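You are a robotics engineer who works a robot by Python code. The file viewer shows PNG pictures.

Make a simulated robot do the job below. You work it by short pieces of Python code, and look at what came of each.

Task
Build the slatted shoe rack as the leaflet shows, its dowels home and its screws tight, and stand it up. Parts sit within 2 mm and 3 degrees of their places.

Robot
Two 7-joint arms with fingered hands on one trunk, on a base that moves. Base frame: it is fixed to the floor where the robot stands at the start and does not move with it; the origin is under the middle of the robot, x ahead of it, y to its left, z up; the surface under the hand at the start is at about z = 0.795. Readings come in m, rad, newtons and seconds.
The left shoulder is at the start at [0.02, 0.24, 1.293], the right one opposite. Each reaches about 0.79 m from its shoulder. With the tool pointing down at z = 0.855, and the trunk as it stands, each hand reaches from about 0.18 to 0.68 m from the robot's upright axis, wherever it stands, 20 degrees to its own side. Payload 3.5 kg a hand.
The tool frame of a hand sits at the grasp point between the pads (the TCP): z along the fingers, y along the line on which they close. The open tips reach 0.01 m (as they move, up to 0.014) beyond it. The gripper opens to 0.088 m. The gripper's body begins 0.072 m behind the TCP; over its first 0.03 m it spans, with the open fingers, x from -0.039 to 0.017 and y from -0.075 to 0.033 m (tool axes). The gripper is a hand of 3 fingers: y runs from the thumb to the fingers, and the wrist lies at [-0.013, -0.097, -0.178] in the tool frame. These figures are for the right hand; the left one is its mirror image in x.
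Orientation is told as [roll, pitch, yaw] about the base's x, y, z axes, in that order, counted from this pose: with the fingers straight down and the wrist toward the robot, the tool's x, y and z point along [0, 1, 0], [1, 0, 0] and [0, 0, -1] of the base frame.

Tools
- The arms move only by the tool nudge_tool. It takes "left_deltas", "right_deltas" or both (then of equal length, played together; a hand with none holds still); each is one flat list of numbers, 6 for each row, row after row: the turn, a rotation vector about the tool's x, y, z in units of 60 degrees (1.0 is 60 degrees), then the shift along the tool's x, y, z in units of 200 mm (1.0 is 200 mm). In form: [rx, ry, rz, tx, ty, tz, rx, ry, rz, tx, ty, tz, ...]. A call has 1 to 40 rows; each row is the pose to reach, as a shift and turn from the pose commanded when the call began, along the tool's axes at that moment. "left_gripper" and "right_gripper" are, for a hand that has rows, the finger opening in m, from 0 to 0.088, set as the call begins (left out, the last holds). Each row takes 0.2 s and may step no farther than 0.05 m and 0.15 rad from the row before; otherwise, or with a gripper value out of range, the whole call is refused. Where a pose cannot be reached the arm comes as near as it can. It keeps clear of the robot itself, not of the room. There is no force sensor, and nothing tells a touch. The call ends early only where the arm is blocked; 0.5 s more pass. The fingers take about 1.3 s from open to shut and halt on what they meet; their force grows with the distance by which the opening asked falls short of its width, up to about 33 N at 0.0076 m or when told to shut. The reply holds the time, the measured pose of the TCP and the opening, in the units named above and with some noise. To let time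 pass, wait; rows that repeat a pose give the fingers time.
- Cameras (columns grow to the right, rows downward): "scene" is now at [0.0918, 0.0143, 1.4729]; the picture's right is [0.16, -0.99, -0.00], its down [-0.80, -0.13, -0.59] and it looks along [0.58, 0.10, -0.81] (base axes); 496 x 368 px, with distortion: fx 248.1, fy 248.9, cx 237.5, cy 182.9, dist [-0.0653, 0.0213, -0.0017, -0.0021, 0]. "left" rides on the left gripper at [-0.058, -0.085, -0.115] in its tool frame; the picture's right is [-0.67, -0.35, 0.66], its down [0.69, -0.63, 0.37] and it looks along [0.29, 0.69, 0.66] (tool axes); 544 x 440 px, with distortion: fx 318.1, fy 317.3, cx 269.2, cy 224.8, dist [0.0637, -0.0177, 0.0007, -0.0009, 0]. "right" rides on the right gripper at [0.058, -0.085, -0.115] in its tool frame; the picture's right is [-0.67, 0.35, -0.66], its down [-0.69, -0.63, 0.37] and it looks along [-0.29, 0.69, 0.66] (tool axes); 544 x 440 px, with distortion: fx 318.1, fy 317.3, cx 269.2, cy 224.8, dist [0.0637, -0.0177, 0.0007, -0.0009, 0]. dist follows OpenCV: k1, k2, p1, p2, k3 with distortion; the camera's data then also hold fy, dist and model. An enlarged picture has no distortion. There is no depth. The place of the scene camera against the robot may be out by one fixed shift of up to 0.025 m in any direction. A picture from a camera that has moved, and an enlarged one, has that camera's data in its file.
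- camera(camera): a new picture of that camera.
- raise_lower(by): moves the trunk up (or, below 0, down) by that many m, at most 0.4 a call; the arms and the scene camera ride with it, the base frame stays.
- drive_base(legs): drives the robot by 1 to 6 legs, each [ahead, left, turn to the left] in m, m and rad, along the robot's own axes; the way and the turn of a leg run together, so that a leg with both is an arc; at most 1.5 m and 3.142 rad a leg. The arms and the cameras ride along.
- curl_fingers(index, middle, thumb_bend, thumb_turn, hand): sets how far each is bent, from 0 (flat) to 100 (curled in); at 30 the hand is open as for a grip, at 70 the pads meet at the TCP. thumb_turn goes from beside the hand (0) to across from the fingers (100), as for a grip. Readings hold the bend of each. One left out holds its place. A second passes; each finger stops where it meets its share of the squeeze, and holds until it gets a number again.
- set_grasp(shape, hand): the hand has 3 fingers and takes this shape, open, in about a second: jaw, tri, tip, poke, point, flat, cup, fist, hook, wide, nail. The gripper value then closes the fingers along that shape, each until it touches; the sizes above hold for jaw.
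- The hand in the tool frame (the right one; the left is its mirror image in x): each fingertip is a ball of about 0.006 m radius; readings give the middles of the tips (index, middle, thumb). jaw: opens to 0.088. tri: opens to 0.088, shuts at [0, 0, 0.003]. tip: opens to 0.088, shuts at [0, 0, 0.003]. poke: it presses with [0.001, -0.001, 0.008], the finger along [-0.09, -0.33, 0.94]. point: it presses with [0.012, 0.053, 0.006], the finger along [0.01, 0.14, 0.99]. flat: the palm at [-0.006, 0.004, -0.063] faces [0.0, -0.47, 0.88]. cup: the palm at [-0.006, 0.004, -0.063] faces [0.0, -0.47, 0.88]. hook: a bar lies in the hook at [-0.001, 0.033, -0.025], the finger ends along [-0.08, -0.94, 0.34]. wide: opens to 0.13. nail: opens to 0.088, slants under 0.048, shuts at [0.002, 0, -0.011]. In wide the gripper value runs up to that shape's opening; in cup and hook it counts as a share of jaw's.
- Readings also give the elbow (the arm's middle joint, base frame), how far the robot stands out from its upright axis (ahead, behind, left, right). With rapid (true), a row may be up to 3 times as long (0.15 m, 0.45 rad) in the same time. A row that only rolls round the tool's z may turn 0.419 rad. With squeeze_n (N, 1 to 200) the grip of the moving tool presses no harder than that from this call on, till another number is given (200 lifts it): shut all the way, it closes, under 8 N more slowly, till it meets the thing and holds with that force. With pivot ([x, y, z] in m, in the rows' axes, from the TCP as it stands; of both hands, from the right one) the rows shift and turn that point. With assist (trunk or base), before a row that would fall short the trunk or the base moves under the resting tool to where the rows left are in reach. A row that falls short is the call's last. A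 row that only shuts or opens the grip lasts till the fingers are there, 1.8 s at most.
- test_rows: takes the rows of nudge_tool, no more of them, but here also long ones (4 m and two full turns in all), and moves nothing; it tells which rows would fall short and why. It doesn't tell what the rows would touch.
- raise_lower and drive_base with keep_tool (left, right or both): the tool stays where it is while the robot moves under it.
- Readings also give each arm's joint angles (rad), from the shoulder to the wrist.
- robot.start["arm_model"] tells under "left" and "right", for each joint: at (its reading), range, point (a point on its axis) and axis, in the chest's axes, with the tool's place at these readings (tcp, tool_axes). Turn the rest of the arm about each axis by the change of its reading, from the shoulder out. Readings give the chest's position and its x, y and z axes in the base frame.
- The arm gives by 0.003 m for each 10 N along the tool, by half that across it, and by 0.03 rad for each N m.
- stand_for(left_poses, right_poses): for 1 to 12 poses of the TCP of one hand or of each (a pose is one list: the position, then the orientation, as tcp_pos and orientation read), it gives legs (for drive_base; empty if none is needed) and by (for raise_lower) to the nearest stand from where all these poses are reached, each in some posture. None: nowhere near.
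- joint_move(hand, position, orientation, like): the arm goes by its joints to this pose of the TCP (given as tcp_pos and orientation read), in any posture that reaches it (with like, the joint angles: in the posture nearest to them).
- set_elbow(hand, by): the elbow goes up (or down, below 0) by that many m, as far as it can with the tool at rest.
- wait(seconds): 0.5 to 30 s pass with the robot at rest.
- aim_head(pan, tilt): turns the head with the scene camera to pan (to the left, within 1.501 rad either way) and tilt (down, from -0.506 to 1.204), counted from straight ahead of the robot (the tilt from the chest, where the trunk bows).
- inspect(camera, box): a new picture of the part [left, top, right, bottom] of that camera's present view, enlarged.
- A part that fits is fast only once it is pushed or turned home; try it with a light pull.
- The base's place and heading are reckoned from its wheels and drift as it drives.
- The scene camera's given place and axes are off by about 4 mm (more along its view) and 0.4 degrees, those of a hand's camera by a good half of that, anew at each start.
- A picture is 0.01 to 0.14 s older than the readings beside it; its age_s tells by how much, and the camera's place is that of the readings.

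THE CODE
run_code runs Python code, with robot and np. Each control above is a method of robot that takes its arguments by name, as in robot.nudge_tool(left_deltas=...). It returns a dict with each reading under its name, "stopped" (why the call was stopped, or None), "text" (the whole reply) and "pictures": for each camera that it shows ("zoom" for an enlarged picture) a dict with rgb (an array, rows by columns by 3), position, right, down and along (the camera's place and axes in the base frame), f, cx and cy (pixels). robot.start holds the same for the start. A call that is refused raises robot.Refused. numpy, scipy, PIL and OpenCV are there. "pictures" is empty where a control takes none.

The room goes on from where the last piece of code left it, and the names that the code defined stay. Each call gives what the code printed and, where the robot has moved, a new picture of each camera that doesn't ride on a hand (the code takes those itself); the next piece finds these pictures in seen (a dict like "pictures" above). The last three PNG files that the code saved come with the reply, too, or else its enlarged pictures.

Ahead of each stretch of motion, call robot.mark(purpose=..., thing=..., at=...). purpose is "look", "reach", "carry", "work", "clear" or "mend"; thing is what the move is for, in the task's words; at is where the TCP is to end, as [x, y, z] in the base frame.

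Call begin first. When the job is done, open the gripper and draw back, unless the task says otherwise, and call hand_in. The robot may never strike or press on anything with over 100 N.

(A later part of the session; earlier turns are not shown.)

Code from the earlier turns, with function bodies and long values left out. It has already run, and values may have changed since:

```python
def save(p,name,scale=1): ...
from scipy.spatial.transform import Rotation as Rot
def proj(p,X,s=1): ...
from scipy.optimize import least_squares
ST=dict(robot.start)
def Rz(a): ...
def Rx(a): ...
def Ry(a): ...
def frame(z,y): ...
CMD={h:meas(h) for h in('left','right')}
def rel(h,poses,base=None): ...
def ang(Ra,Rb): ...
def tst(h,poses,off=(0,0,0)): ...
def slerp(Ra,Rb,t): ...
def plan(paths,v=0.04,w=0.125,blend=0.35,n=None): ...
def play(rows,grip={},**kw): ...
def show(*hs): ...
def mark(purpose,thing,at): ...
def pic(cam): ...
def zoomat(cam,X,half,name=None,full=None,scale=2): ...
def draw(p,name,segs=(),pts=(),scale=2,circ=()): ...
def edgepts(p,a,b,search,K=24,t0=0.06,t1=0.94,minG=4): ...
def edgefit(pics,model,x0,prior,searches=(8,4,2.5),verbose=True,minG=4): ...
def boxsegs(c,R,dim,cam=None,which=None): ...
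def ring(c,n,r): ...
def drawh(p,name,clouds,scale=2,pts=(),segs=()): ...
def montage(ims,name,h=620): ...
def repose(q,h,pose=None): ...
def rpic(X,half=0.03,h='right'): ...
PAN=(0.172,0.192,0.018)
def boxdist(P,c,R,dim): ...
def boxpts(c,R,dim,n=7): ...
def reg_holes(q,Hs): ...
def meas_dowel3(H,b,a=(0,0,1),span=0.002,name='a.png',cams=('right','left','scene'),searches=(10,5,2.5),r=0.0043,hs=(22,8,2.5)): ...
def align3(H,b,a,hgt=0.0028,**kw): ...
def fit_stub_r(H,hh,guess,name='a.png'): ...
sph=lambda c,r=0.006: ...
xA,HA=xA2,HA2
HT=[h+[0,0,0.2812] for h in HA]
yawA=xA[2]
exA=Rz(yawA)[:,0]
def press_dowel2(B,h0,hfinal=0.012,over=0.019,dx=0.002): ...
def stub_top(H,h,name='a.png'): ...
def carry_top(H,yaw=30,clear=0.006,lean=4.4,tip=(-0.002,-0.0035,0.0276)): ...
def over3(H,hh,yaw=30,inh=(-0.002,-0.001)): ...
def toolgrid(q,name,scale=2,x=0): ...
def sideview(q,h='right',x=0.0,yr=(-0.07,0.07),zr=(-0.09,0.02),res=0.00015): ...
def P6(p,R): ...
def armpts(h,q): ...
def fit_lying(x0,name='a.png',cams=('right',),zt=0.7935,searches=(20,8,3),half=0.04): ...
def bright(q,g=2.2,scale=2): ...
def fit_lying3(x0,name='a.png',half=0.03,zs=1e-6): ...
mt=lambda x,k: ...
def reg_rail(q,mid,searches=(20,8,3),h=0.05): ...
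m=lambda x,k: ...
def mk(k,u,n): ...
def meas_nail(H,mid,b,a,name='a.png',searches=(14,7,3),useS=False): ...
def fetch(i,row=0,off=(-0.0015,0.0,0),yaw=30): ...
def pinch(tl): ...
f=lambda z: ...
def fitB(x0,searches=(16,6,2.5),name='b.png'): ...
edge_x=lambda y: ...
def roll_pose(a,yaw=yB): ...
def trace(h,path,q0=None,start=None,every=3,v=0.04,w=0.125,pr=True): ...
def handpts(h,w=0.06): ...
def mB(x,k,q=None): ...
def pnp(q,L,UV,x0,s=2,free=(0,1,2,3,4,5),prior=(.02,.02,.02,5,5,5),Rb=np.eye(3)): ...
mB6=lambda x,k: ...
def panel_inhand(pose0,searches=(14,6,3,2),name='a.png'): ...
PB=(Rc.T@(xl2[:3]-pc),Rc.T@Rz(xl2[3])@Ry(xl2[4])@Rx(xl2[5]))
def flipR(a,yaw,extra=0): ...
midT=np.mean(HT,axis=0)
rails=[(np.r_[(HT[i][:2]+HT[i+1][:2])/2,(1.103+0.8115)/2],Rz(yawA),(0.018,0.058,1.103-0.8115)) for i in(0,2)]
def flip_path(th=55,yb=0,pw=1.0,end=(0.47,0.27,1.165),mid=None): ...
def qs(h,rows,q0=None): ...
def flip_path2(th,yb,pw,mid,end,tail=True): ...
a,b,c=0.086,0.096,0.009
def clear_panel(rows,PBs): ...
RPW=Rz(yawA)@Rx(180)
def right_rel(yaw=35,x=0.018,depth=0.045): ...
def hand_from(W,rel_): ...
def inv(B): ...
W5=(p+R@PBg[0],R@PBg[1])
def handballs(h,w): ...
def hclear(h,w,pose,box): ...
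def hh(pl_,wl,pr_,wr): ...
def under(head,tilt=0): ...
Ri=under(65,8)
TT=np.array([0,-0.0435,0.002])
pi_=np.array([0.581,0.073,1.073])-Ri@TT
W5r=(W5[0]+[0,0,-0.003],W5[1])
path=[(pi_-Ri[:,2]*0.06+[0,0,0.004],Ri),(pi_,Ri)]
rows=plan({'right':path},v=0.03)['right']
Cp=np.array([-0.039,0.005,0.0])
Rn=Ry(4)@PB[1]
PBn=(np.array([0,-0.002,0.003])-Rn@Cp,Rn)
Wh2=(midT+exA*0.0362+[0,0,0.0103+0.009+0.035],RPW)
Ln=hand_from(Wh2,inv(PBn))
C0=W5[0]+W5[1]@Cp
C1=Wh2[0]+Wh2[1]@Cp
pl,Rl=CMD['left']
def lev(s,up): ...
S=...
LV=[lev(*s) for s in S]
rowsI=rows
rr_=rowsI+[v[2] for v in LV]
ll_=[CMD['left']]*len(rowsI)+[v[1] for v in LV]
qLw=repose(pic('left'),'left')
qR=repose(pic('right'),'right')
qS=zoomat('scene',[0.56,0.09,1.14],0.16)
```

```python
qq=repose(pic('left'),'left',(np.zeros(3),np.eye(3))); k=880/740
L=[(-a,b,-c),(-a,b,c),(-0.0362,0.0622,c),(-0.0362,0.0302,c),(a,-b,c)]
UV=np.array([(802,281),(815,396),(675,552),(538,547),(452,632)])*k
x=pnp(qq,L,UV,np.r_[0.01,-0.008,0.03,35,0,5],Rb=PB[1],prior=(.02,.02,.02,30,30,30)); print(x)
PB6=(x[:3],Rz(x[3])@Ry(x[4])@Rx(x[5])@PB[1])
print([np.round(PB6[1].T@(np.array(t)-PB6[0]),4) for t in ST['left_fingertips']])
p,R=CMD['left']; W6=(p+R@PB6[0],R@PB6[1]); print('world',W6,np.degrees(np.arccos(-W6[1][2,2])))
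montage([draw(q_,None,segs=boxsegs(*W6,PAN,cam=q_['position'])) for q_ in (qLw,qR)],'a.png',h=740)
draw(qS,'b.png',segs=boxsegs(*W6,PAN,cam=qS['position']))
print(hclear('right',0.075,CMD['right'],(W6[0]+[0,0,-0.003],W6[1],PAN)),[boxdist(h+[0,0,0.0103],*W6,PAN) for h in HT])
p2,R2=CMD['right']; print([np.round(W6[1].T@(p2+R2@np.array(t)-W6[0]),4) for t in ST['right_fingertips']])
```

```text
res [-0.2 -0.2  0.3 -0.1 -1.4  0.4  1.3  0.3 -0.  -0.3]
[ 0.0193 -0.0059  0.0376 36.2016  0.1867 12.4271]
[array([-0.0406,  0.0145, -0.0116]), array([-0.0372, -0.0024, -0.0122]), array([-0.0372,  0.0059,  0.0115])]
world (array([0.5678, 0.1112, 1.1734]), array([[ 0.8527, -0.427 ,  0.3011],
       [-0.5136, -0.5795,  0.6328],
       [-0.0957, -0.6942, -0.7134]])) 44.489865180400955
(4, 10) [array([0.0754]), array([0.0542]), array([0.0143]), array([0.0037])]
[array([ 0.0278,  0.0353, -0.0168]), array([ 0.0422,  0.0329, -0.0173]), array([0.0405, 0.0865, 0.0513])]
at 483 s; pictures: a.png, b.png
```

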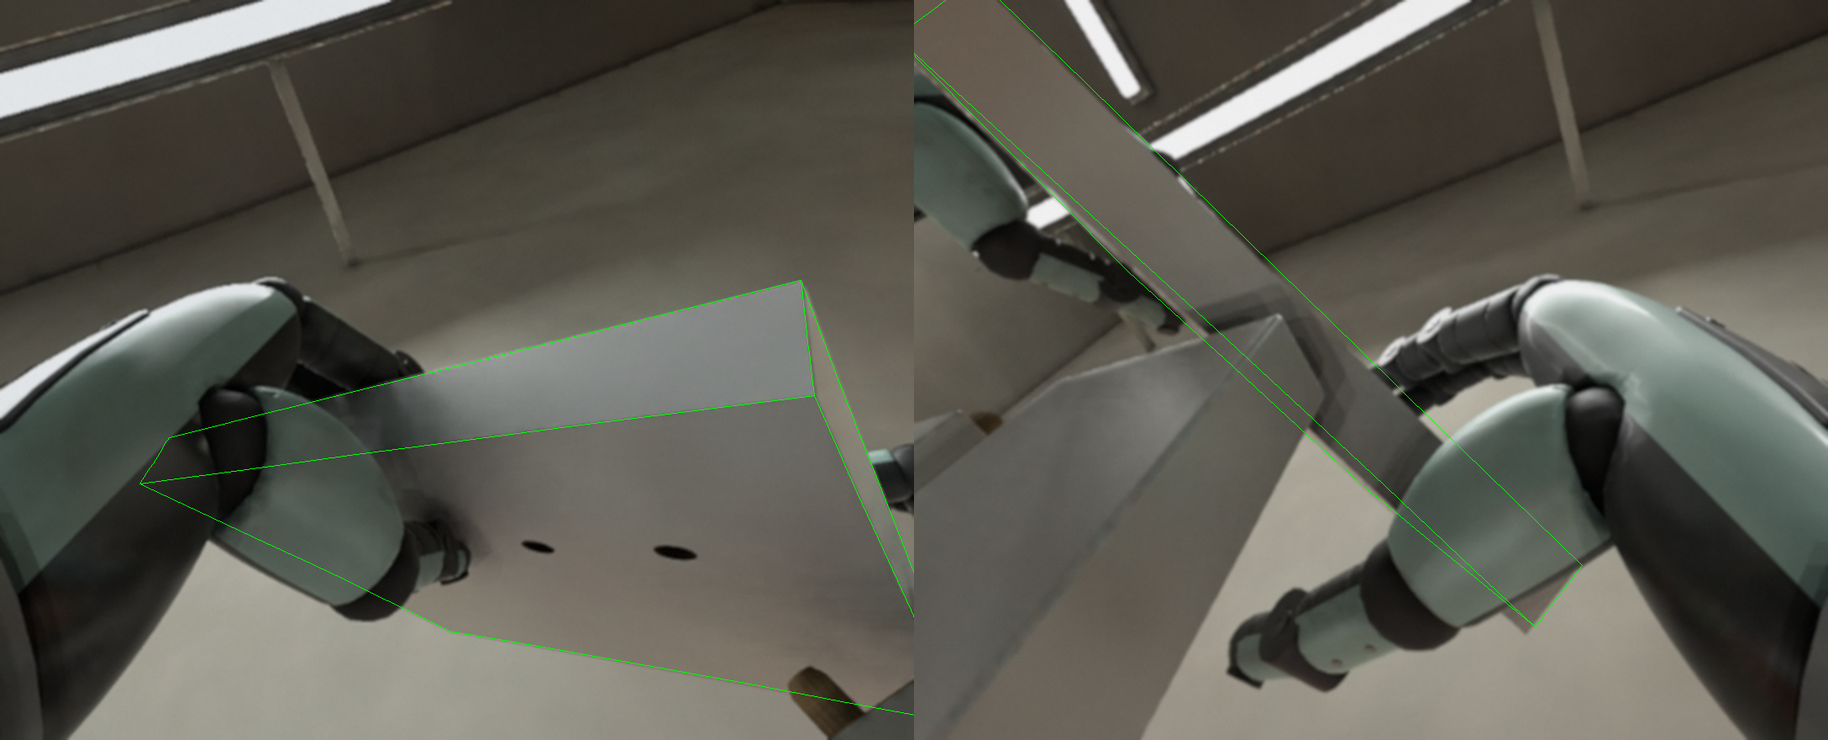

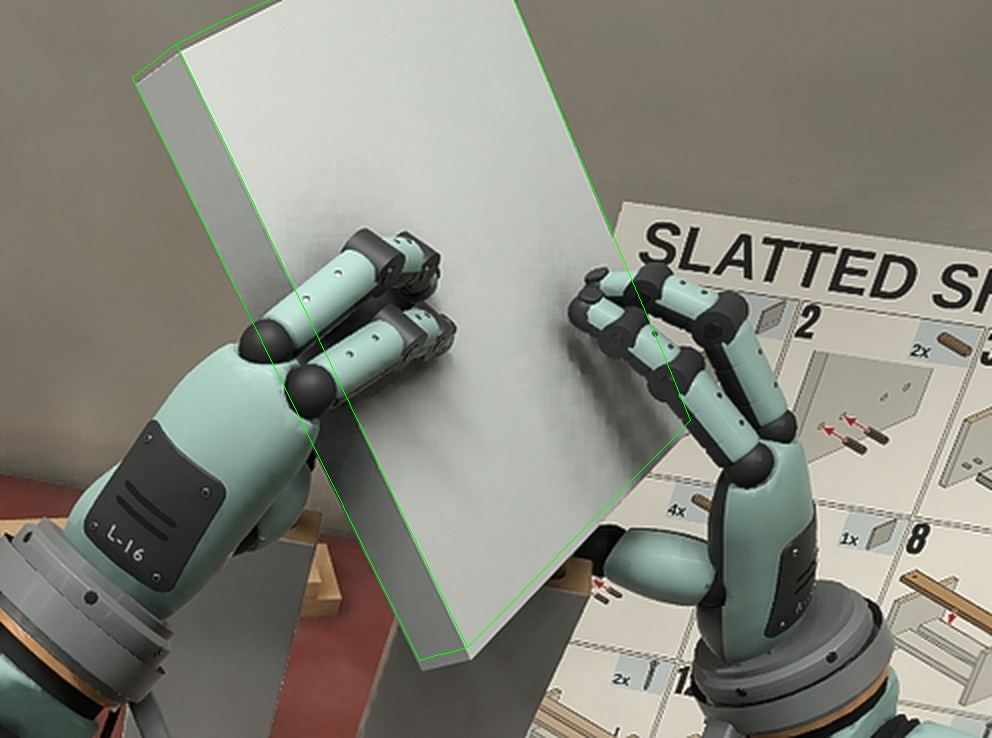

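```python
Cp=np.array([-0.038,0.006,0.0]); Rn=Ry(2)@PB[1]; PBn=(np.array([0,-0.002,0.003])-Rn@Cp,Rn); Ln=hand_from(Wh2,inv(PBn))
C0=W6[0]+W6[1]@Cp; C1=Wh2[0]+Wh2[1]@Cp; pl,Rl=CMD['left']; pr0,Rr0=CMD['right']
def lev(s,up,k):
    Rp=slerp(W6[1],RPW,s); C=C0+(C1-C0)*s**2+[0,0,up]; W=(C-Rp@Cp,Rp)
    Lp=(pl+(C-C0)+s*((Ln[0]-C1)-(pl-C0)),slerp(Rl,Ln[1],s))
    G=W[0]+Rp@np.array([0.036-0.014*s,0.060,0.0])+[0,0,-0.003]; G0=W6[0]+W6[1]@np.array([0.036,0.060,0.0])+[0,0,-0.003]
    return W,Lp,(G+(1-k)*(pr0-G0),under(65-15*s,8*(1-s)))
S=[(0,0.004,0.15),(0.02,0.011,0.45),(0.08,0.017,0.75),(0.18,0.019,1),(0.30,0.018,1),(0.43,0.015,1),(0.56,0.012,1),(0.69,0.008,1),(0.81,0.005,1),(0.92,0.002,1),(0.98,0.0005,1),(1,0,1)]
LV=[lev(*s) for s in S]; ws=[0.07,0.058,0.046]+[0.04]*20
for (W,Lp,Rp),w_ in zip(LV,ws):
    P=boxpts(*W,PAN,40); print(np.round(Lp[0],3),np.round(Rp[0],3),'panel-rails',[int(1000*boxdist(P,*r).min()) for r in rails],'R-panel',hclear('right',w_,Rp,(W[0]+[0,0,-0.003],W[1],PAN)),'R-rail',hclear('right',w_,Rp,rails[1]),'L-rail',[hclear('left',0.018,Lp,r)[0] for r in rails],hh(Lp,0.018,Rp,w_))
rr_=[v[2] for v in LV]; ll_=[v[1] for v in LV]
s=robot.test_rows(left_deltas=rel('left',ll_),right_deltas=rel('right',rr_))['text']; print(s[:100]); assert s.startswith('every')
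mark('carry','second side panel',Ln[0])
play({'left':ll_,'right':rr_},{'right':0.04}); show('left','right'); print(ST['left_fingertips'],ST['left_bend'],ST['right_fingertips'])
qLw=repose(pic('left'),'left'); qR=repose(pic('right'),'right')
montage([draw(q_,None,segs=boxsegs(*Wh2,PAN,cam=q_['position'])) for q_ in (qLw,qR)],'a.png',h=740)
```

```text
[0.526 0.12  1.179] [0.577 0.065 1.121] panel-rails [60, 1] R-panel (4, 10) R-rail (21, 26) L-rail [42, 55] 56
[0.526 0.121 1.186] [0.576 0.062 1.132] panel-rails [63, 9] R-panel (4, 0) R-rail (21, 25) L-rail [47, 62] 57
[0.526 0.121 1.192] [0.575 0.059 1.144] panel-rails [68, 18] R-panel (1, 23) R-rail (22, 25) L-rail [52, 67] 59
[0.527 0.121 1.193] [0.575 0.056 1.152] panel-rails [75, 25] R-panel (-1, 23) R-rail (24, 25) L-rail [55, 68] 61
[0.527 0.121 1.19 ] [0.576 0.056 1.155] panel-rails [77, 30] R-panel (0, 23) R-rail (26, 25) L-rail [54, 65] 62
[0.527 0.121 1.185] [0.578 0.055 1.156] panel-rails [75, 32] R-panel (2, 23) R-rail (27, 25) L-rail [51, 60] 62
[0.526 0.12  1.179] [0.579 0.054 1.156] panel-rails [73, 35] R-panel (5, 23) R-rail (27, 25) L-rail [47, 53] 61
[0.526 0.118 1.171] [0.58  0.054 1.153] panel-rails [68, 36] R-panel (8, 25) R-rail (26, 25) L-rail [42, 45] 61
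[0.525 0.117 1.163] [0.581 0.053 1.15 ] panel-rails [62, 37] R-panel (9, 25) R-rail (25, 25) L-rail [36, 37] 60
[0.525 0.115 1.155] [0.581 0.053 1.147] panel-rails [52, 39] R-panel (10, 0) R-rail (23, 25) L-rail [32, 30] 57
[0.524 0.113 1.151] [0.581 0.053 1.145] panel-rails [43, 40] R-panel (10, 0) R-rail (22, 25) L-rail [30, 25] 51
[0.524 0.113 1.149] [0.581 0.053 1.144] panel-rails [40, 40] R-panel (10, 8) R-rail (22, 25) L-rail [29, 24] 49
every row is in reach
left fingertips at the last pose, as now bent (base frame): [[0.524, 0.108, 1.
left pos [0.5222 0.1143 1.1492] err mm [-1.9  1.2  0.2] rot err deg [ 0.71  0.02 -0.06] w 0.0071 t 486.0
right pos [0.5812 0.05   1.1453] err mm [-0.  -2.7  1.3] rot err deg [0.03 0.39 0.76] w 0.0405 t 486.0
[[-0.0035, 0.0082, 0.0029], [0.0083, 0.0062, 0.0014], [-0.0072, -0.0167, 0.0032]] [69.0, 70.0, 61.0, 97.0] [[0.0055, 0.0264, 0.0035], [-0.0085, 0.0256, 0.0029], [-0.0009, -0.0272, 0.0037]]
at 486 s; pictures: scene, a.png
```

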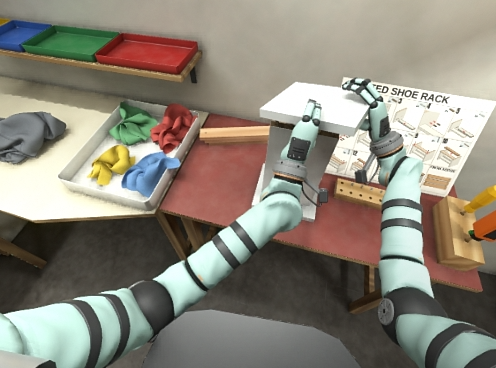

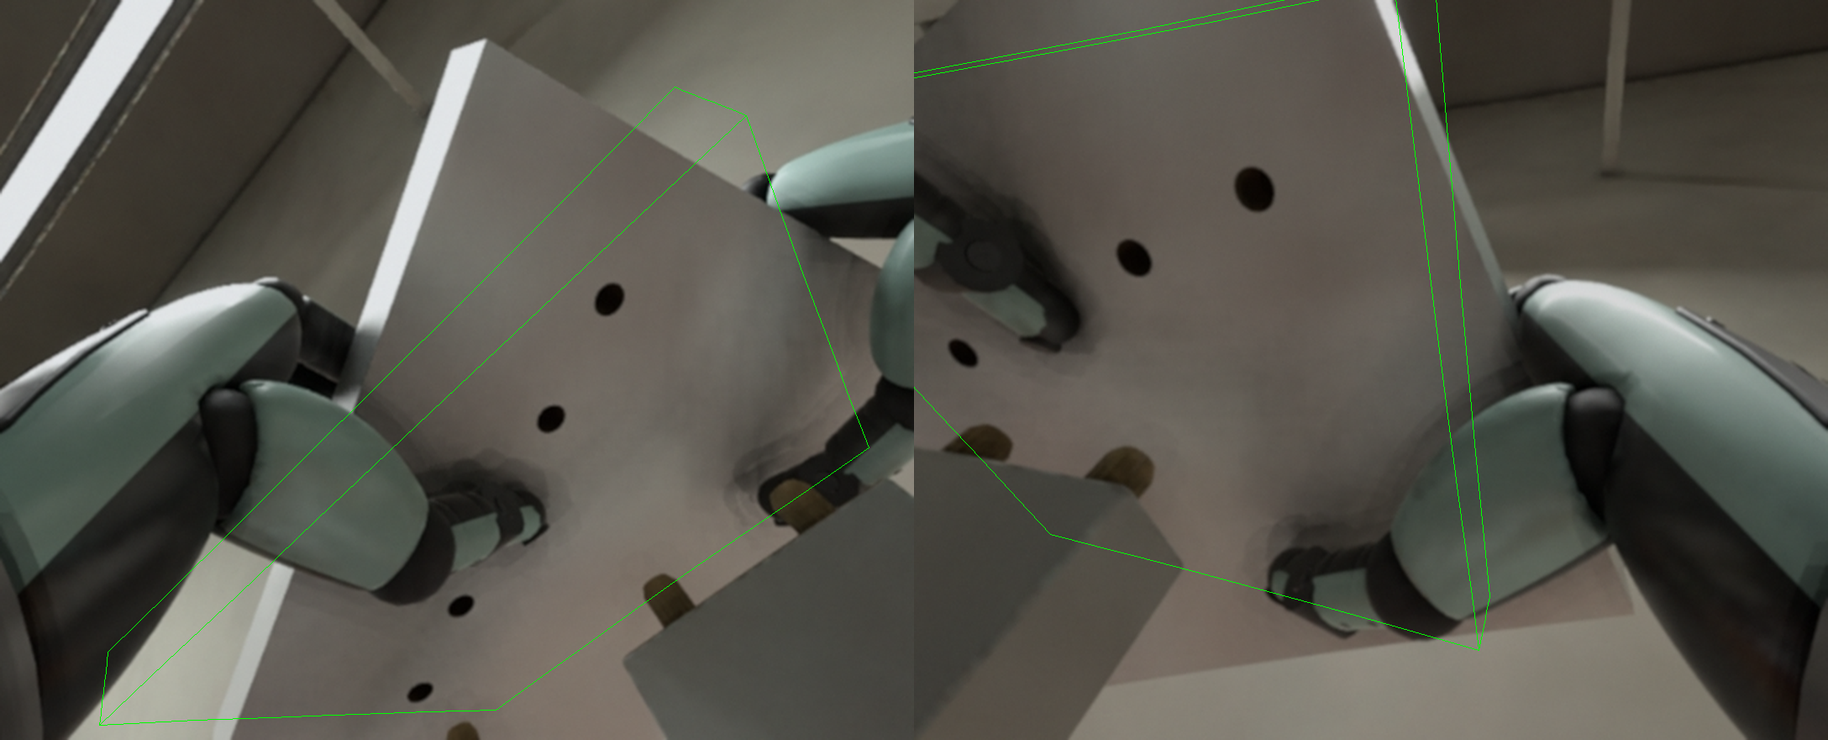

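```python
qq=repose(pic('left'),'left',(np.zeros(3),np.eye(3))); k=880/740
L=[(-a,b,-c),(-a,b,c),(-0.0362,0.0622,c),(-0.0362,0.0302,c),(-0.0362,-0.0302,c),(-0.0362,-0.0622,c)]
UV=np.array([(452,49),(486,38),(609,299),(551,418),(461,605),(420,692)])*k
x=pnp(qq,L,UV,np.r_[0.0,-0.012,0.035,-15,0,20],Rb=PB[1],prior=(.02,.02,.02,30,30,30)); print(x)
PB7=(x[:3],Rz(x[3])@Ry(x[4])@Rx(x[5])@PB[1])
print([np.round(PB7[1].T@(np.array(t)-PB7[0]),4) for t in ST['left_fingertips']])
p,R=CMD['left']; W7=(p+R@PB7[0],R@PB7[1]); print('world',W7,np.degrees(Rot.from_matrix(W7[1]@RPW.T).as_rotvec()))
qS=zoomat('scene',[0.56,0.09,1.14],0.16)
montage([draw(q_,None,segs=boxsegs(*W7,PAN,cam=q_['position'])) for q_ in (qLw,qR)],'a.png',h=740)
draw(qS,'b.png',segs=boxsegs(*W7,PAN,cam=qS['position']))
print(hclear('right',0.04,CMD['right'],(W7[0]+[0,0,-0.003],W7[1],PAN)),[boxdist(h+[0,0,0.0103],*W7,PAN) for h in HT])
p2,R2=CMD['right']; print([np.round(W7[1].T@(p2+R2@np.array(t)-W7[0]),4) for t in ST['right_fingertips']])
```

```text
res [ 0.3  0.8  0.  -1.4 -0.9  1.2 -0.1 -0.3  0.3  0.2  0.4 -0.4]
[ -0.0086  -0.0075   0.0382 -14.7447 -15.7356  12.2993]
[array([-0.0371,  0.0084, -0.0088]), array([-0.0418, -0.0028, -0.0089]), array([-0.0322,  0.0057,  0.0157])]
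world (array([0.5607, 0.0989, 1.1415]), array([[ 0.8883, -0.3969, -0.231 ],
       [-0.4371, -0.885 , -0.1604],
       [-0.1408,  0.2435, -0.9596]])) [-11.4858  11.7249 -19.1447]
(-8, 8) [array([0.0206]), array([0.0265]), array([0.0376]), array([0.0434])]
[array([ 0.0299,  0.0351, -0.0256]), array([ 0.0433,  0.0392, -0.0257]), array([0.0437, 0.0235, 0.0253])]
at 486 s; pictures: a.png, b.png
```

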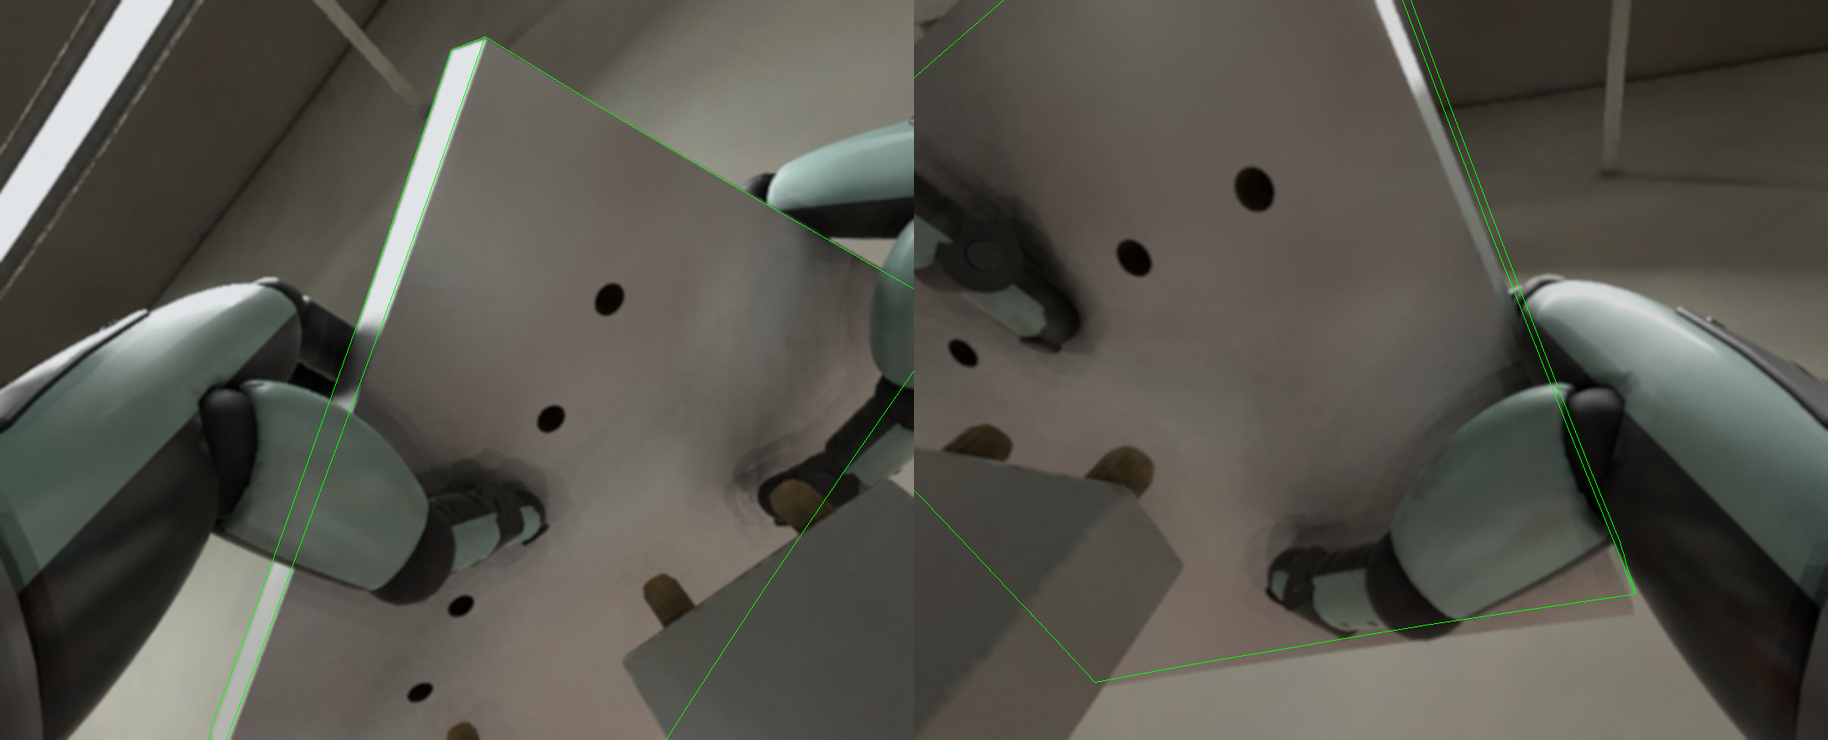

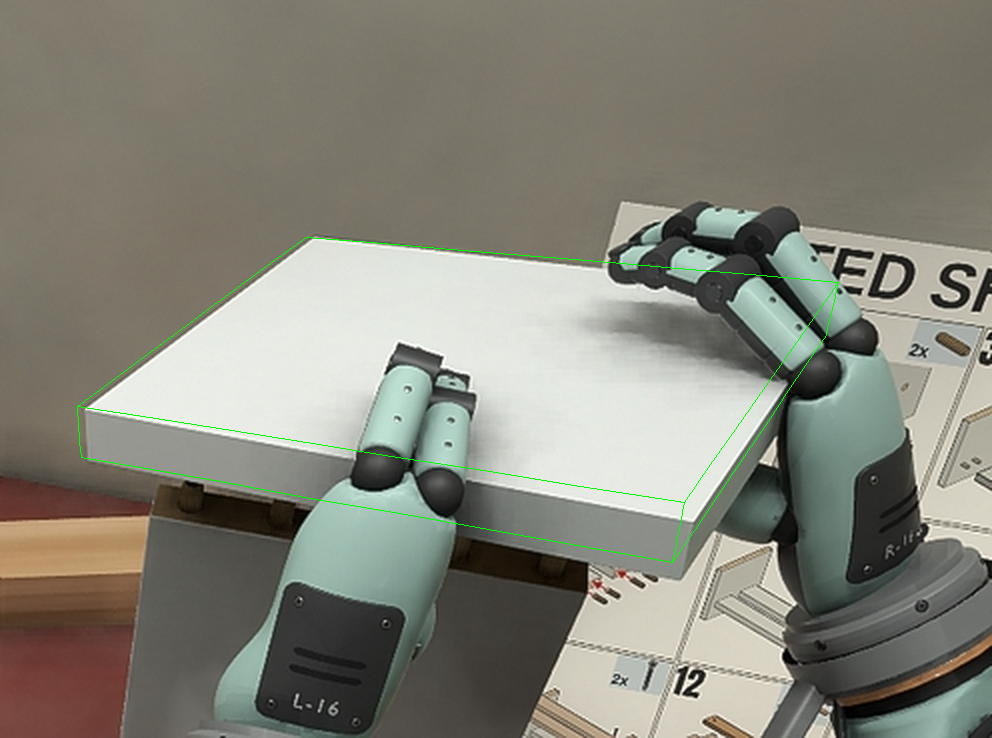

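```python
p2,R2=CMD['right']
rows=[(p2-R2[:,2]*d,R2) for d in (0.003,0.006,0.007,0.007,0.007)]
play({'right':rows},{'right':0.0125},squeeze_n=200); show('left','right'); print(ST['left_fingertips'],ST['left_bend'],ST['right_fingertips'],ST['right_bend'])
def holes_pose(PB0,name='a.png',half=60):
    """panel pose in the left tool frame from its dark holes and edges"""
    return panel_inhand(PB0,searches=(20,10,5,2.5),name=name)
qq=repose(pic('left'),'left',(np.zeros(3),np.eye(3))); save(qq,'a.png',2); save(pic('right'),'b.png',2)
```

```text
left pos [0.523  0.1116 1.1499] err mm [-1.1 -1.5  0.9] rot err deg [ 0.56 -0.41 -0.06] w 0.0063 t 487.5
right pos [0.5774 0.0456 1.1453] err mm [ 0.7 -1.8  1.3] rot err deg [-0.22  0.25  0.08] w 0.0171 t 487.5
[[-0.0035, 0.0082, 0.0029], [0.0124, 0.007, 0.0028], [-0.0038, -0.0161, 0.0019]] [70.0, 70.0, 61.0, 99.0] [[0.0049, 0.0134, 0.0027], [-0.0096, 0.0123, 0.0033], [0.0005, -0.0111, 0.0009]] [64.0, 64.0, 62.0, 100.0]
at 487 s; pictures: scene, a.png, b.png
```

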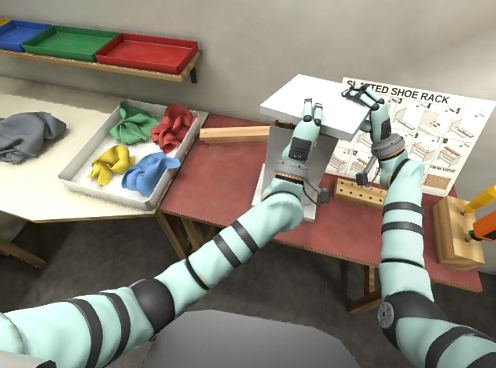

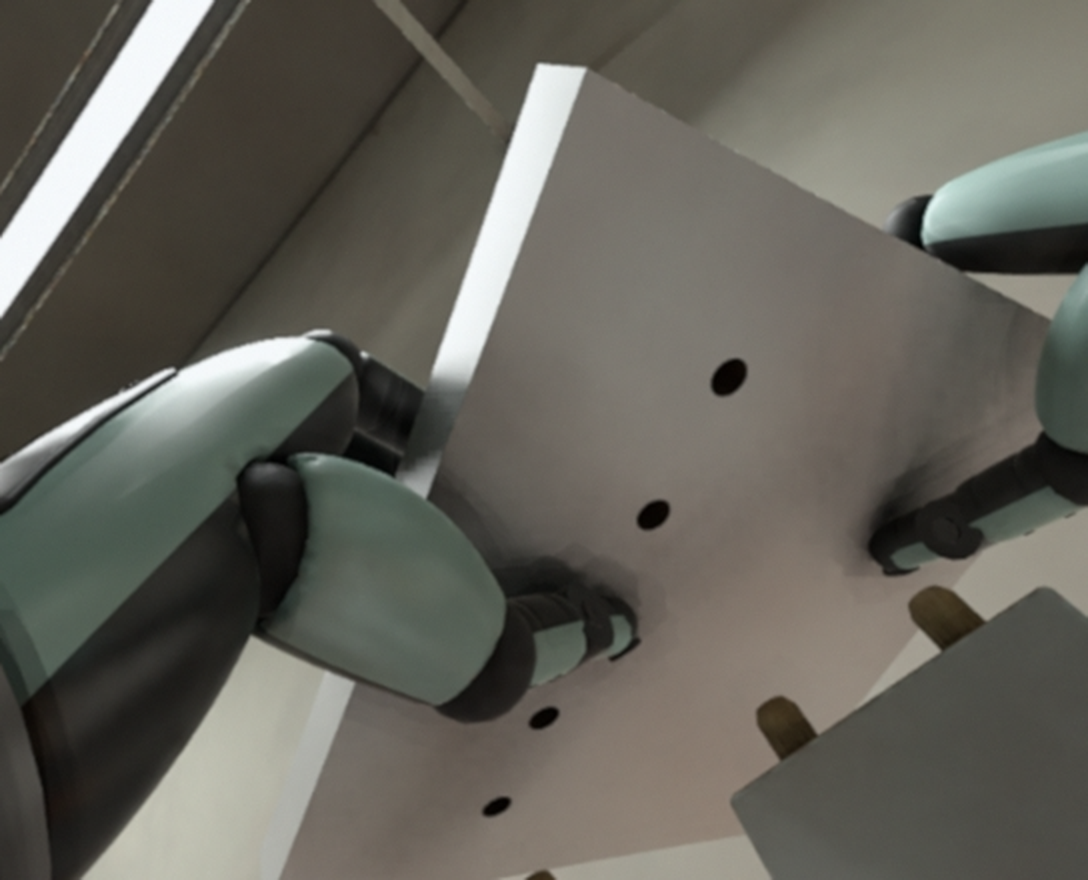

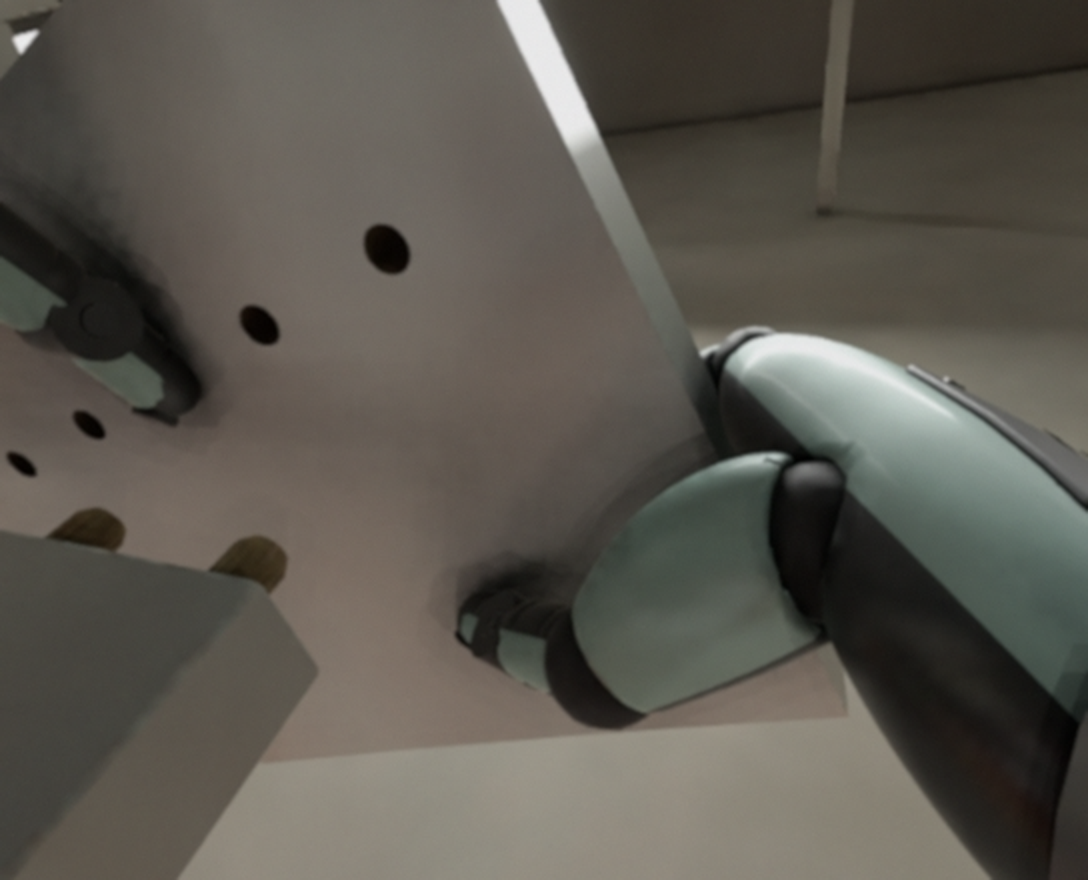

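```python
from scipy import ndimage as ndi
HL=np.array([(-0.0362,y,0.009) for y in(-0.0622,-0.0302,0.0302,0.0622)])   # in the order of HT (left to right)
def blobs(q,thr=0.5):
    g=q['rgb'].astype(float).sum(2); bg=ndi.grey_closing(ndi.gaussian_filter(g,1),size=(41,41)); m=g<thr*bg
    lab,n=ndi.label(m); out=[]
    for i,sl in enumerate(ndi.find_objects(lab)):
        mm=lab[sl]==i+1; A=mm.sum()
        if A<15 or A>900: continue
        yy,xx=np.nonzero(mm); C=np.cov(xx,yy); fill=A/(4*np.pi*np.sqrt(max(np.linalg.det(C),1e-6)))
        if fill>0.93: out.append((xx.mean()+sl[1].start,yy.mean()+sl[0].start))
    return np.array(out)
def fit_panel(q,W0,gate=25,searches=(6,3,2),verbose=True):
    Bl=blobs(q); P=lambda x:(W0[0]+x[:3],Rot.from_rotvec(np.radians(x[3:])).as_matrix()@W0[1]); x=np.zeros(6); pr_=np.array([.005,.005,.005,3,3,3])
    uv=proj(q,W0[0]+HL@W0[1].T); D=np.linalg.norm(uv[:,None]-Bl[None],axis=2); ok=D.min(1)<gate; M=Bl[D.argmin(1)][ok]; Lh_=HL[ok]
    fh=lambda x:(proj(q,P(x)[0]+Lh_@P(x)[1].T)-M).ravel()
    x=least_squares(lambda x:np.r_[fh(x),x/pr_],x,x_scale=pr_).x
    for se in searches:
        c_,R_=P(x); S_=boxsegs(c_,R_,PAN,cam=q['position']); obs=[]
        for a_,b_ in S_:
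            E_=edgepts(q,a_,b_,se,minG=4)
            if len(E_)>2: T=np.array([e[0] for e in E_]); obs.append(((a_+(b_-a_)*T[:,None]-c_)@R_,np.array([e[1] for e in E_]),np.array([e[2] for e in E_])))
        Lq,U,Nn=[np.vstack(v) for v in zip(*obs)]
        f=lambda x:np.r_[3*fh(x),((proj(q,P(x)[0]+Lq@P(x)[1].T)-U)*Nn).sum(1),0.5*x/pr_]
        x=least_squares(f,x,loss='cauchy',f_scale=max(0.5,se/4),x_scale=pr_).x
    if verbose: print('holes',ok.astype(int),'res px',np.round(fh(x),1))
    return P(x)
def rep(W,tag=''):
    print(tag,'rot',np.round(np.degrees(Rot.from_matrix(W[1]@RPW.T).as_rotvec()),2),'holes-dowel tips mm',[tuple(np.round(Rz(-yawA)@(W[0]+W[1]@h-t-[0,0,0.0103])*1000,1).tolist()) for h,t in zip(HL,HT)])
qLw=repose(pic('left'),'left'); qR=repose(pic('right'),'right')
x=pnp(qLw,[(-a,b,-c),(-a,b,c)]+list(HL[::-1]),[(538,63),(586,67),(728,377),(653,514),(543,717),(496,806)],np.r_[W7[0],-22,5,-5],Rb=RPW,prior=(.02,.02,.02,30,30,30))
WL=fit_panel(qLw,(x[:3],Rz(x[3])@Ry(x[4])@Rx(x[5])@RPW)); rep(WL,'L')
x=pnp(qR,list(HL[::-1])+[(a,b,c)],[(386,248),(259,325),(89,424),(22,464),(847,716)],np.r_[WL[0],x[3:]],Rb=RPW,prior=(.005,.005,.005,3,3,3))
WR=fit_panel(qR,(x[:3],Rz(x[3])@Ry(x[4])@Rx(x[5])@RPW)); rep(WR,'R')
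def over(q_,W,D=HT): return drawh(q_,None,[ring(W[0]+W[1]@h,W[1][:,2],0.004) for h in HL]+[np.vstack([ring(t+[0,0,0.0103],[0,0,1],0.003),ring(t+[0,0,0.008],[0,0,1],0.004),ring(t,[0,0,1],0.004)]) for t in D],segs=boxsegs(*W,PAN,cam=q_['position']))
montage([over(qLw,WL),over(qR,WR)],'a.png',h=760)
def tips_on(h,W): p,R=CMD[h]; return np.round([W[1].T@(p+R@np.array(t)-W[0]) for t in ST[h+'_fingertips']],4)
print(tips_on('left',WL),tips_on('right',WR))
```

```text
res [ 0.2  0.4  0.2 -1.  -1.   1.3 -0.2 -0.1  0.5  0.   0.4 -0.3]
holes [1 1 1 1] res px [ 0.7 -0.5  0.5  0.   0.3  0.6 -0.1  1.5]
L rot [ -7.16   5.68 -21.12] holes-dowel tips mm [(21.1, -7.4, 25.5), (9.8, -5.0, 30.2), (-11.5, -0.4, 39.0), (-22.8, 2.0, 43.7)]
res [-0.9  0.8  0.9 -1.   0.3  0.3 -0.5 -0.2  0.2 -0. ]
holes [1 1 1 1] res px [-0.  -0.4  0.1 -0.  -0.2  0.  -1.2  0.4]
R rot [ -6.2    5.29 -21.31] holes-dowel tips mm [(19.6, -10.6, 24.3), (8.1, -8.2, 28.4), (-13.5, -3.7, 36.2), (-24.9, -1.3, 40.4)]
[[-0.036   0.0096 -0.0094]
 [-0.0411 -0.0055 -0.0101]
 [-0.0354  0.0066  0.0147]] [[ 0.0332  0.0341 -0.0128]
 [ 0.0475  0.0366 -0.0122]
 [ 0.0385  0.0337  0.0115]]
at 487 s; pictures: a.png
```

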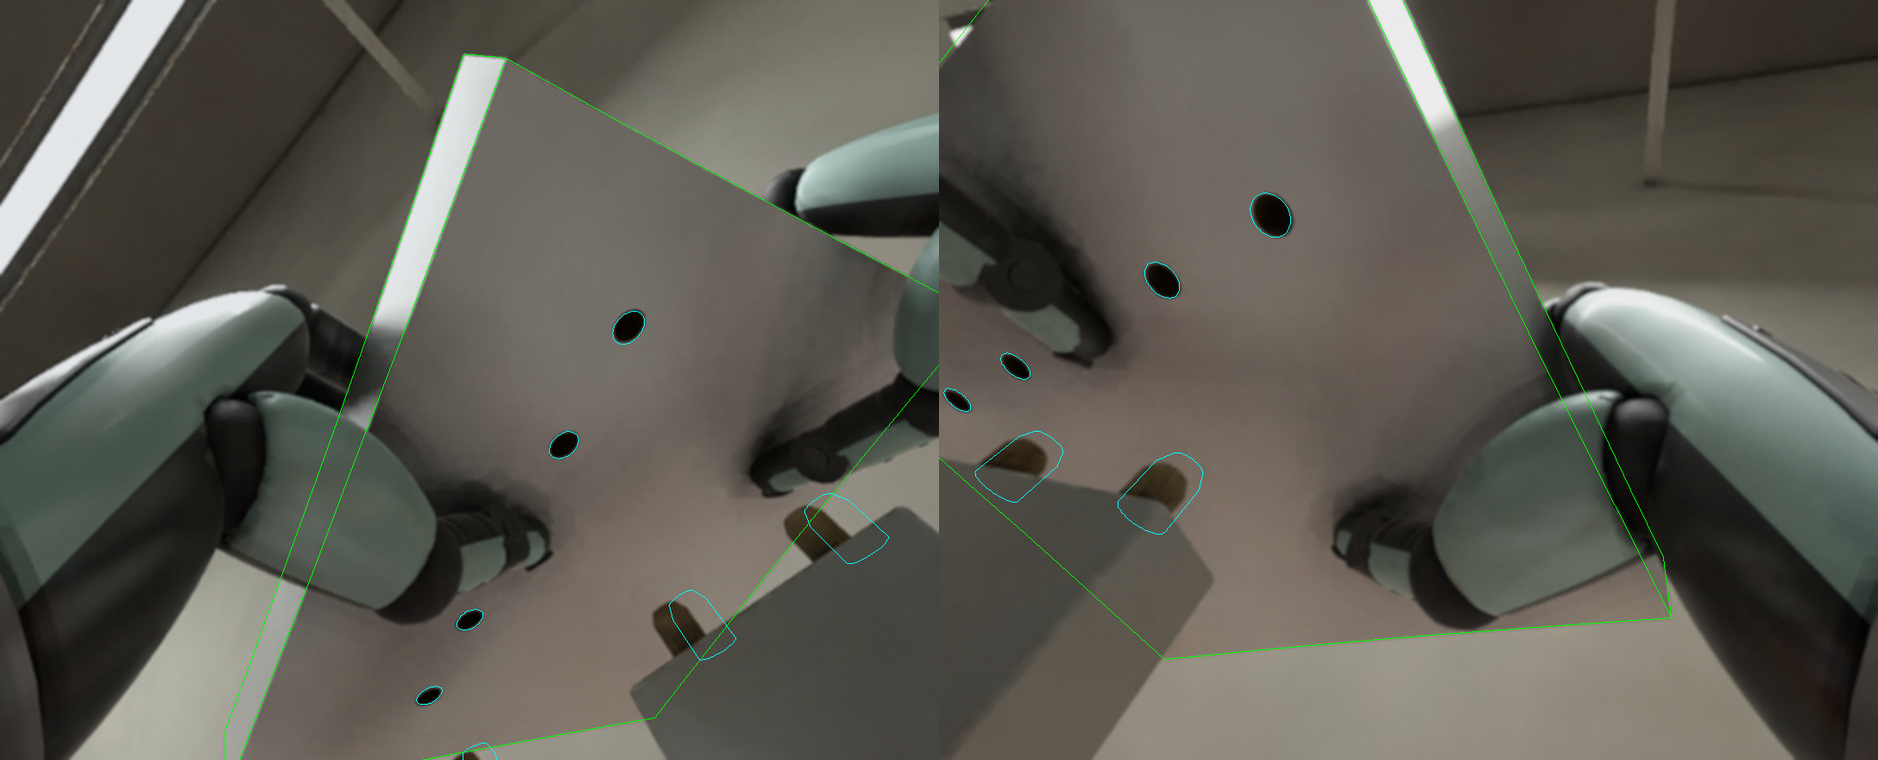

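```python
def pinch(h,W):
    p,R=CMD[h]; T=np.array(ST[h+'_fingertips']); cc=(T[2]*2+T[0]+T[1])/4; return cc,W[1].T@(p+R@cc-W[0])
ccL,gL=pinch('left',WL); ccR,gR=pinch('right',WR); print(ccL,gL,ccR,gR)
offL=np.array([0,0.003,0.0]); offR=np.array([-0.002,0.0,-0.002])
Wt=(midT+exA*0.0362+[0,0,0.0103+0.009+0.020],RPW)
RL1=under(-7,2); RR1=under(61,2)
pL1=Wt[0]+offL+RPW@(gL*[1,1,0])-RL1@np.array([0,-0.001,0.003]); pR1=Wt[0]+offR+RPW@(gR*[1,1,0])-RR1@ccR
print(pL1,pR1,CMD['left'][0],CMD['right'][0])
for dz in(0,-0.03): print(tst('left',[(pL1+[0,0,dz],RL1)]),tst('right',[(pR1+[0,0,dz],RR1)]))
# the right pinch swings on an arc about the left one
pl,Rl=CMD['left']; pr0,Rr0=CMD['right']; N=8; rowsL=[];rowsR=[]
d0=pr0-pl; d1=pR1-pL1
for i in range(1,N+1):
    s=0.5-0.5*np.cos(np.pi*i/N); d=d0+(d1-d0)*s; d*=(np.linalg.norm(d0)*(1-s)+np.linalg.norm(d1)*s)/np.linalg.norm(d)
    rowsL.append((pl+(pL1-pl)*s,slerp(Rl,RL1,s))); rowsR.append((rowsL[-1][0]+d,slerp(Rr0,RR1,s)))
print(np.linalg.norm(d0),np.linalg.norm(d1),hh(rowsL[-1],0.018,rowsR[-1],0.018),[hclear('right',0.018,(pR1-[0,0,0.03],RR1),rails[1]),[hclear('left',0.018,(pL1-[0,0,0.03],RL1),r) for r in rails]])
play({'left':rowsL,'right':rowsR},{'left':0.0125},squeeze_n=200); show('left','right'); print(ST['left_fingertips'],ST['left_bend'],ST['right_fingertips'],ST['right_bend'])
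qLw=repose(pic('left'),'left'); qR=repose(pic('right'),'right')
WL=fit_panel(qLw,(Wt[0]+offL,RPW),gate=40); rep(WL,'L'); WR=fit_panel(qR,(Wt[0]+offR,RPW),gate=40); rep(WR,'R')
montage([over(qLw,WL),over(qR,WR)],'a.png',h=760); print(tips_on('left',WL),tips_on('right',WR))
```

```text
[ 0.0003 -0.0043  0.0024] [-0.037   0.0043  0.0025] [-0.0009  0.0009  0.002 ] [ 0.0394  0.0346 -0.0005]
[0.5253 0.1175 1.1329] [0.5974 0.075  1.1291] [0.5241 0.1131 1.149 ] [0.5767 0.0474 1.144 ]
every row is in reach every row is in reach
every row is in reach every row is in reach
0.08430113845348332 0.08384196413484311 59 [(22, 38), [(11, 10), (9, 21)]]
left pos [0.5242 0.118  1.1323] err mm [-1.1  0.5 -0.6] rot err deg [0.14 0.05 0.23] w 0.0125 t 490.3
right pos [0.5975 0.0735 1.1292] err mm [ 0.1 -1.5  0.1] rot err deg [-0.26  0.25 -0.04] w 0.0164 t 490.3
[[-0.005, 0.0095, 0.0029], [0.01, 0.0074, 0.0027], [-0.0023, -0.0182, 0.002]] [67.0, 68.0, 59.0, 100.0] [[0.0046, 0.0128, 0.0032], [-0.0085, 0.014, 0.003], [0.0, -0.0116, 0.0027]] [64.0, 64.0, 63.0, 100.0]
holes [1 1 1 1] res px [ 1.3 -0.6  0.7  0.   0.   0.1 -0.7  0.8]
L rot [-6.67  1.38 -7.39] holes-dowel tips mm [(12.8, 9.5, 9.9), (8.7, 9.9, 13.7), (1.0, 10.9, 20.8), (-3.1, 11.3, 24.6)]
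holes [0 0 1 1] res px [-0.  -0.   1.4 -0. ]
R rot [-1.85 -0.91 -5.62] holes-dowel tips mm [(5.9, 1.4, 9.0), (2.8, 1.6, 9.9), (-3.1, 1.9, 11.7), (-6.3, 2.1, 12.6)]
[[-0.0406  0.02   -0.011 ]
 [-0.0424  0.0049 -0.0107]
 [-0.0407  0.014   0.0162]] [[ 0.0364  0.0274 -0.0169]
 [ 0.0488  0.0316 -0.0177]
 [ 0.0403  0.0278  0.0077]]
at 490 s; pictures: scene, a.png
```

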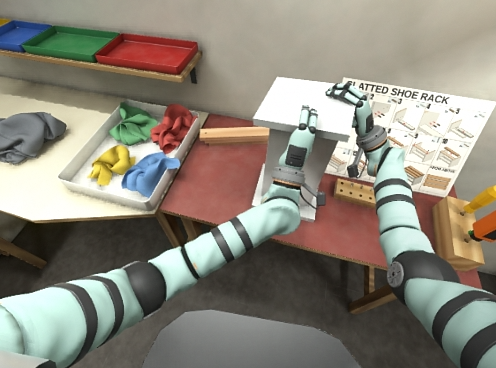

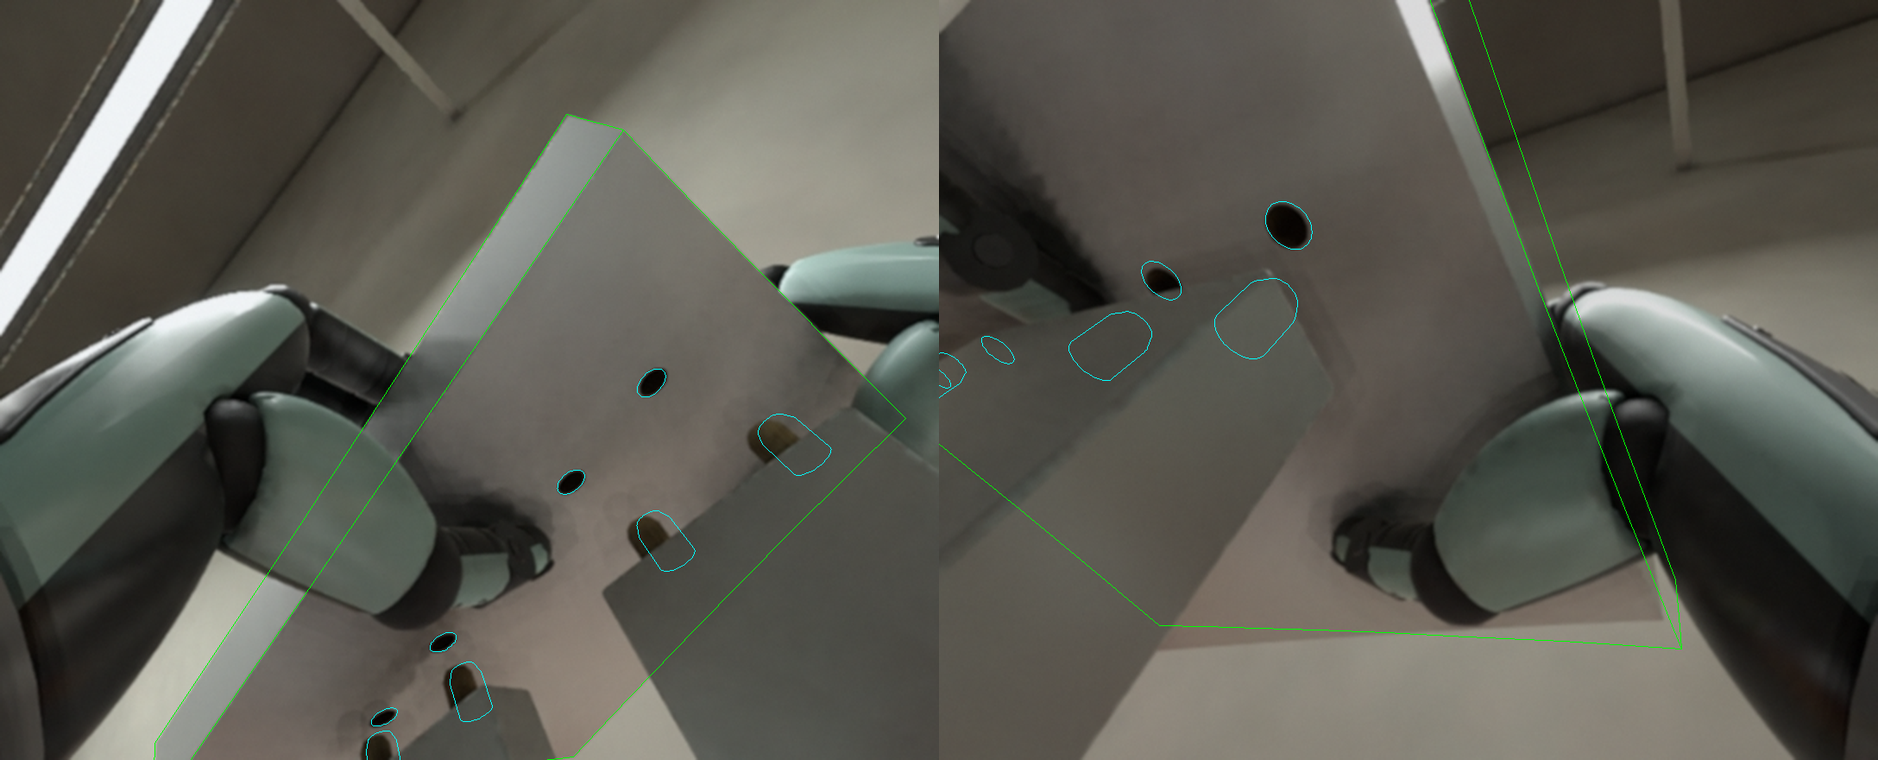

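```python
def tower_pose(x): return midT+np.array(x[:3]),Rz(yawA+x[3])
DL=np.array([(0,y,0) for y in(0.0622,0.0302,-0.0302,-0.0622)])
def tower_segs(x,cam,h=0.07):
    c_,R_=tower_pose(x); S_=[]
    for y in(0.0462,-0.0462): S_+=boxsegs(c_+R_@np.array([0,y,-h/2]),R_,(0.018,0.058,h),cam=cam,which=lambda ax,m:m[2]>=0)
    return S_
def tips(x): c_,R_=tower_pose(x); return c_+DL@R_.T
qs_=zoomat('scene',np.r_[xA[:2],0.85],0.17); draw(qs_,'c.png',segs=boxsegs(np.r_[xA[:2],0.8025],Rz(yawA),PAN,cam=qs_['position']))
qz=rpic(midT+[0,-0.045,0.005],0.045,'left'); qz2=rpic(midT+[0,0.045,0.005],0.045,'left')
xT=edgefit([qLw],lambda x,k:tower_segs(x,qLw['position']),[0,0.004,0,0],[.003,.003,.003,1],searches=(10,5,3,2),minG=2); print(xT)
DWH=lambda t:np.vstack([ring(t+[0,0,0.0103],[0,0,1],0.003),ring(t+[0,0,0.0088],[0,0,1],0.004),ring(t,[0,0,1],0.004)])
def over2(q_,W,x): return drawh(q_,None,[ring(W[0]+W[1]@h,W[1][:,2],0.004) for h in HL]+[DWH(t) for t in tips(x)],segs=tower_segs(x,q_['position']))
montage([over2(qz,WL,xT),over2(qz2,WL,xT)],'a.png',h=760); over2(qLw,WL,xT).save('b.png')
```

```text
0/0:n24 -0.0 0/1:n12 +0.2 0/4:n4 +0.6 0/5:n24 -0.0 0/6:n4 +0.1 0/7:n10 -1.2
[-0.0004  0.0025  0.0002 -0.3143]
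at 490 s; pictures: c.png, a.png, b.png
```

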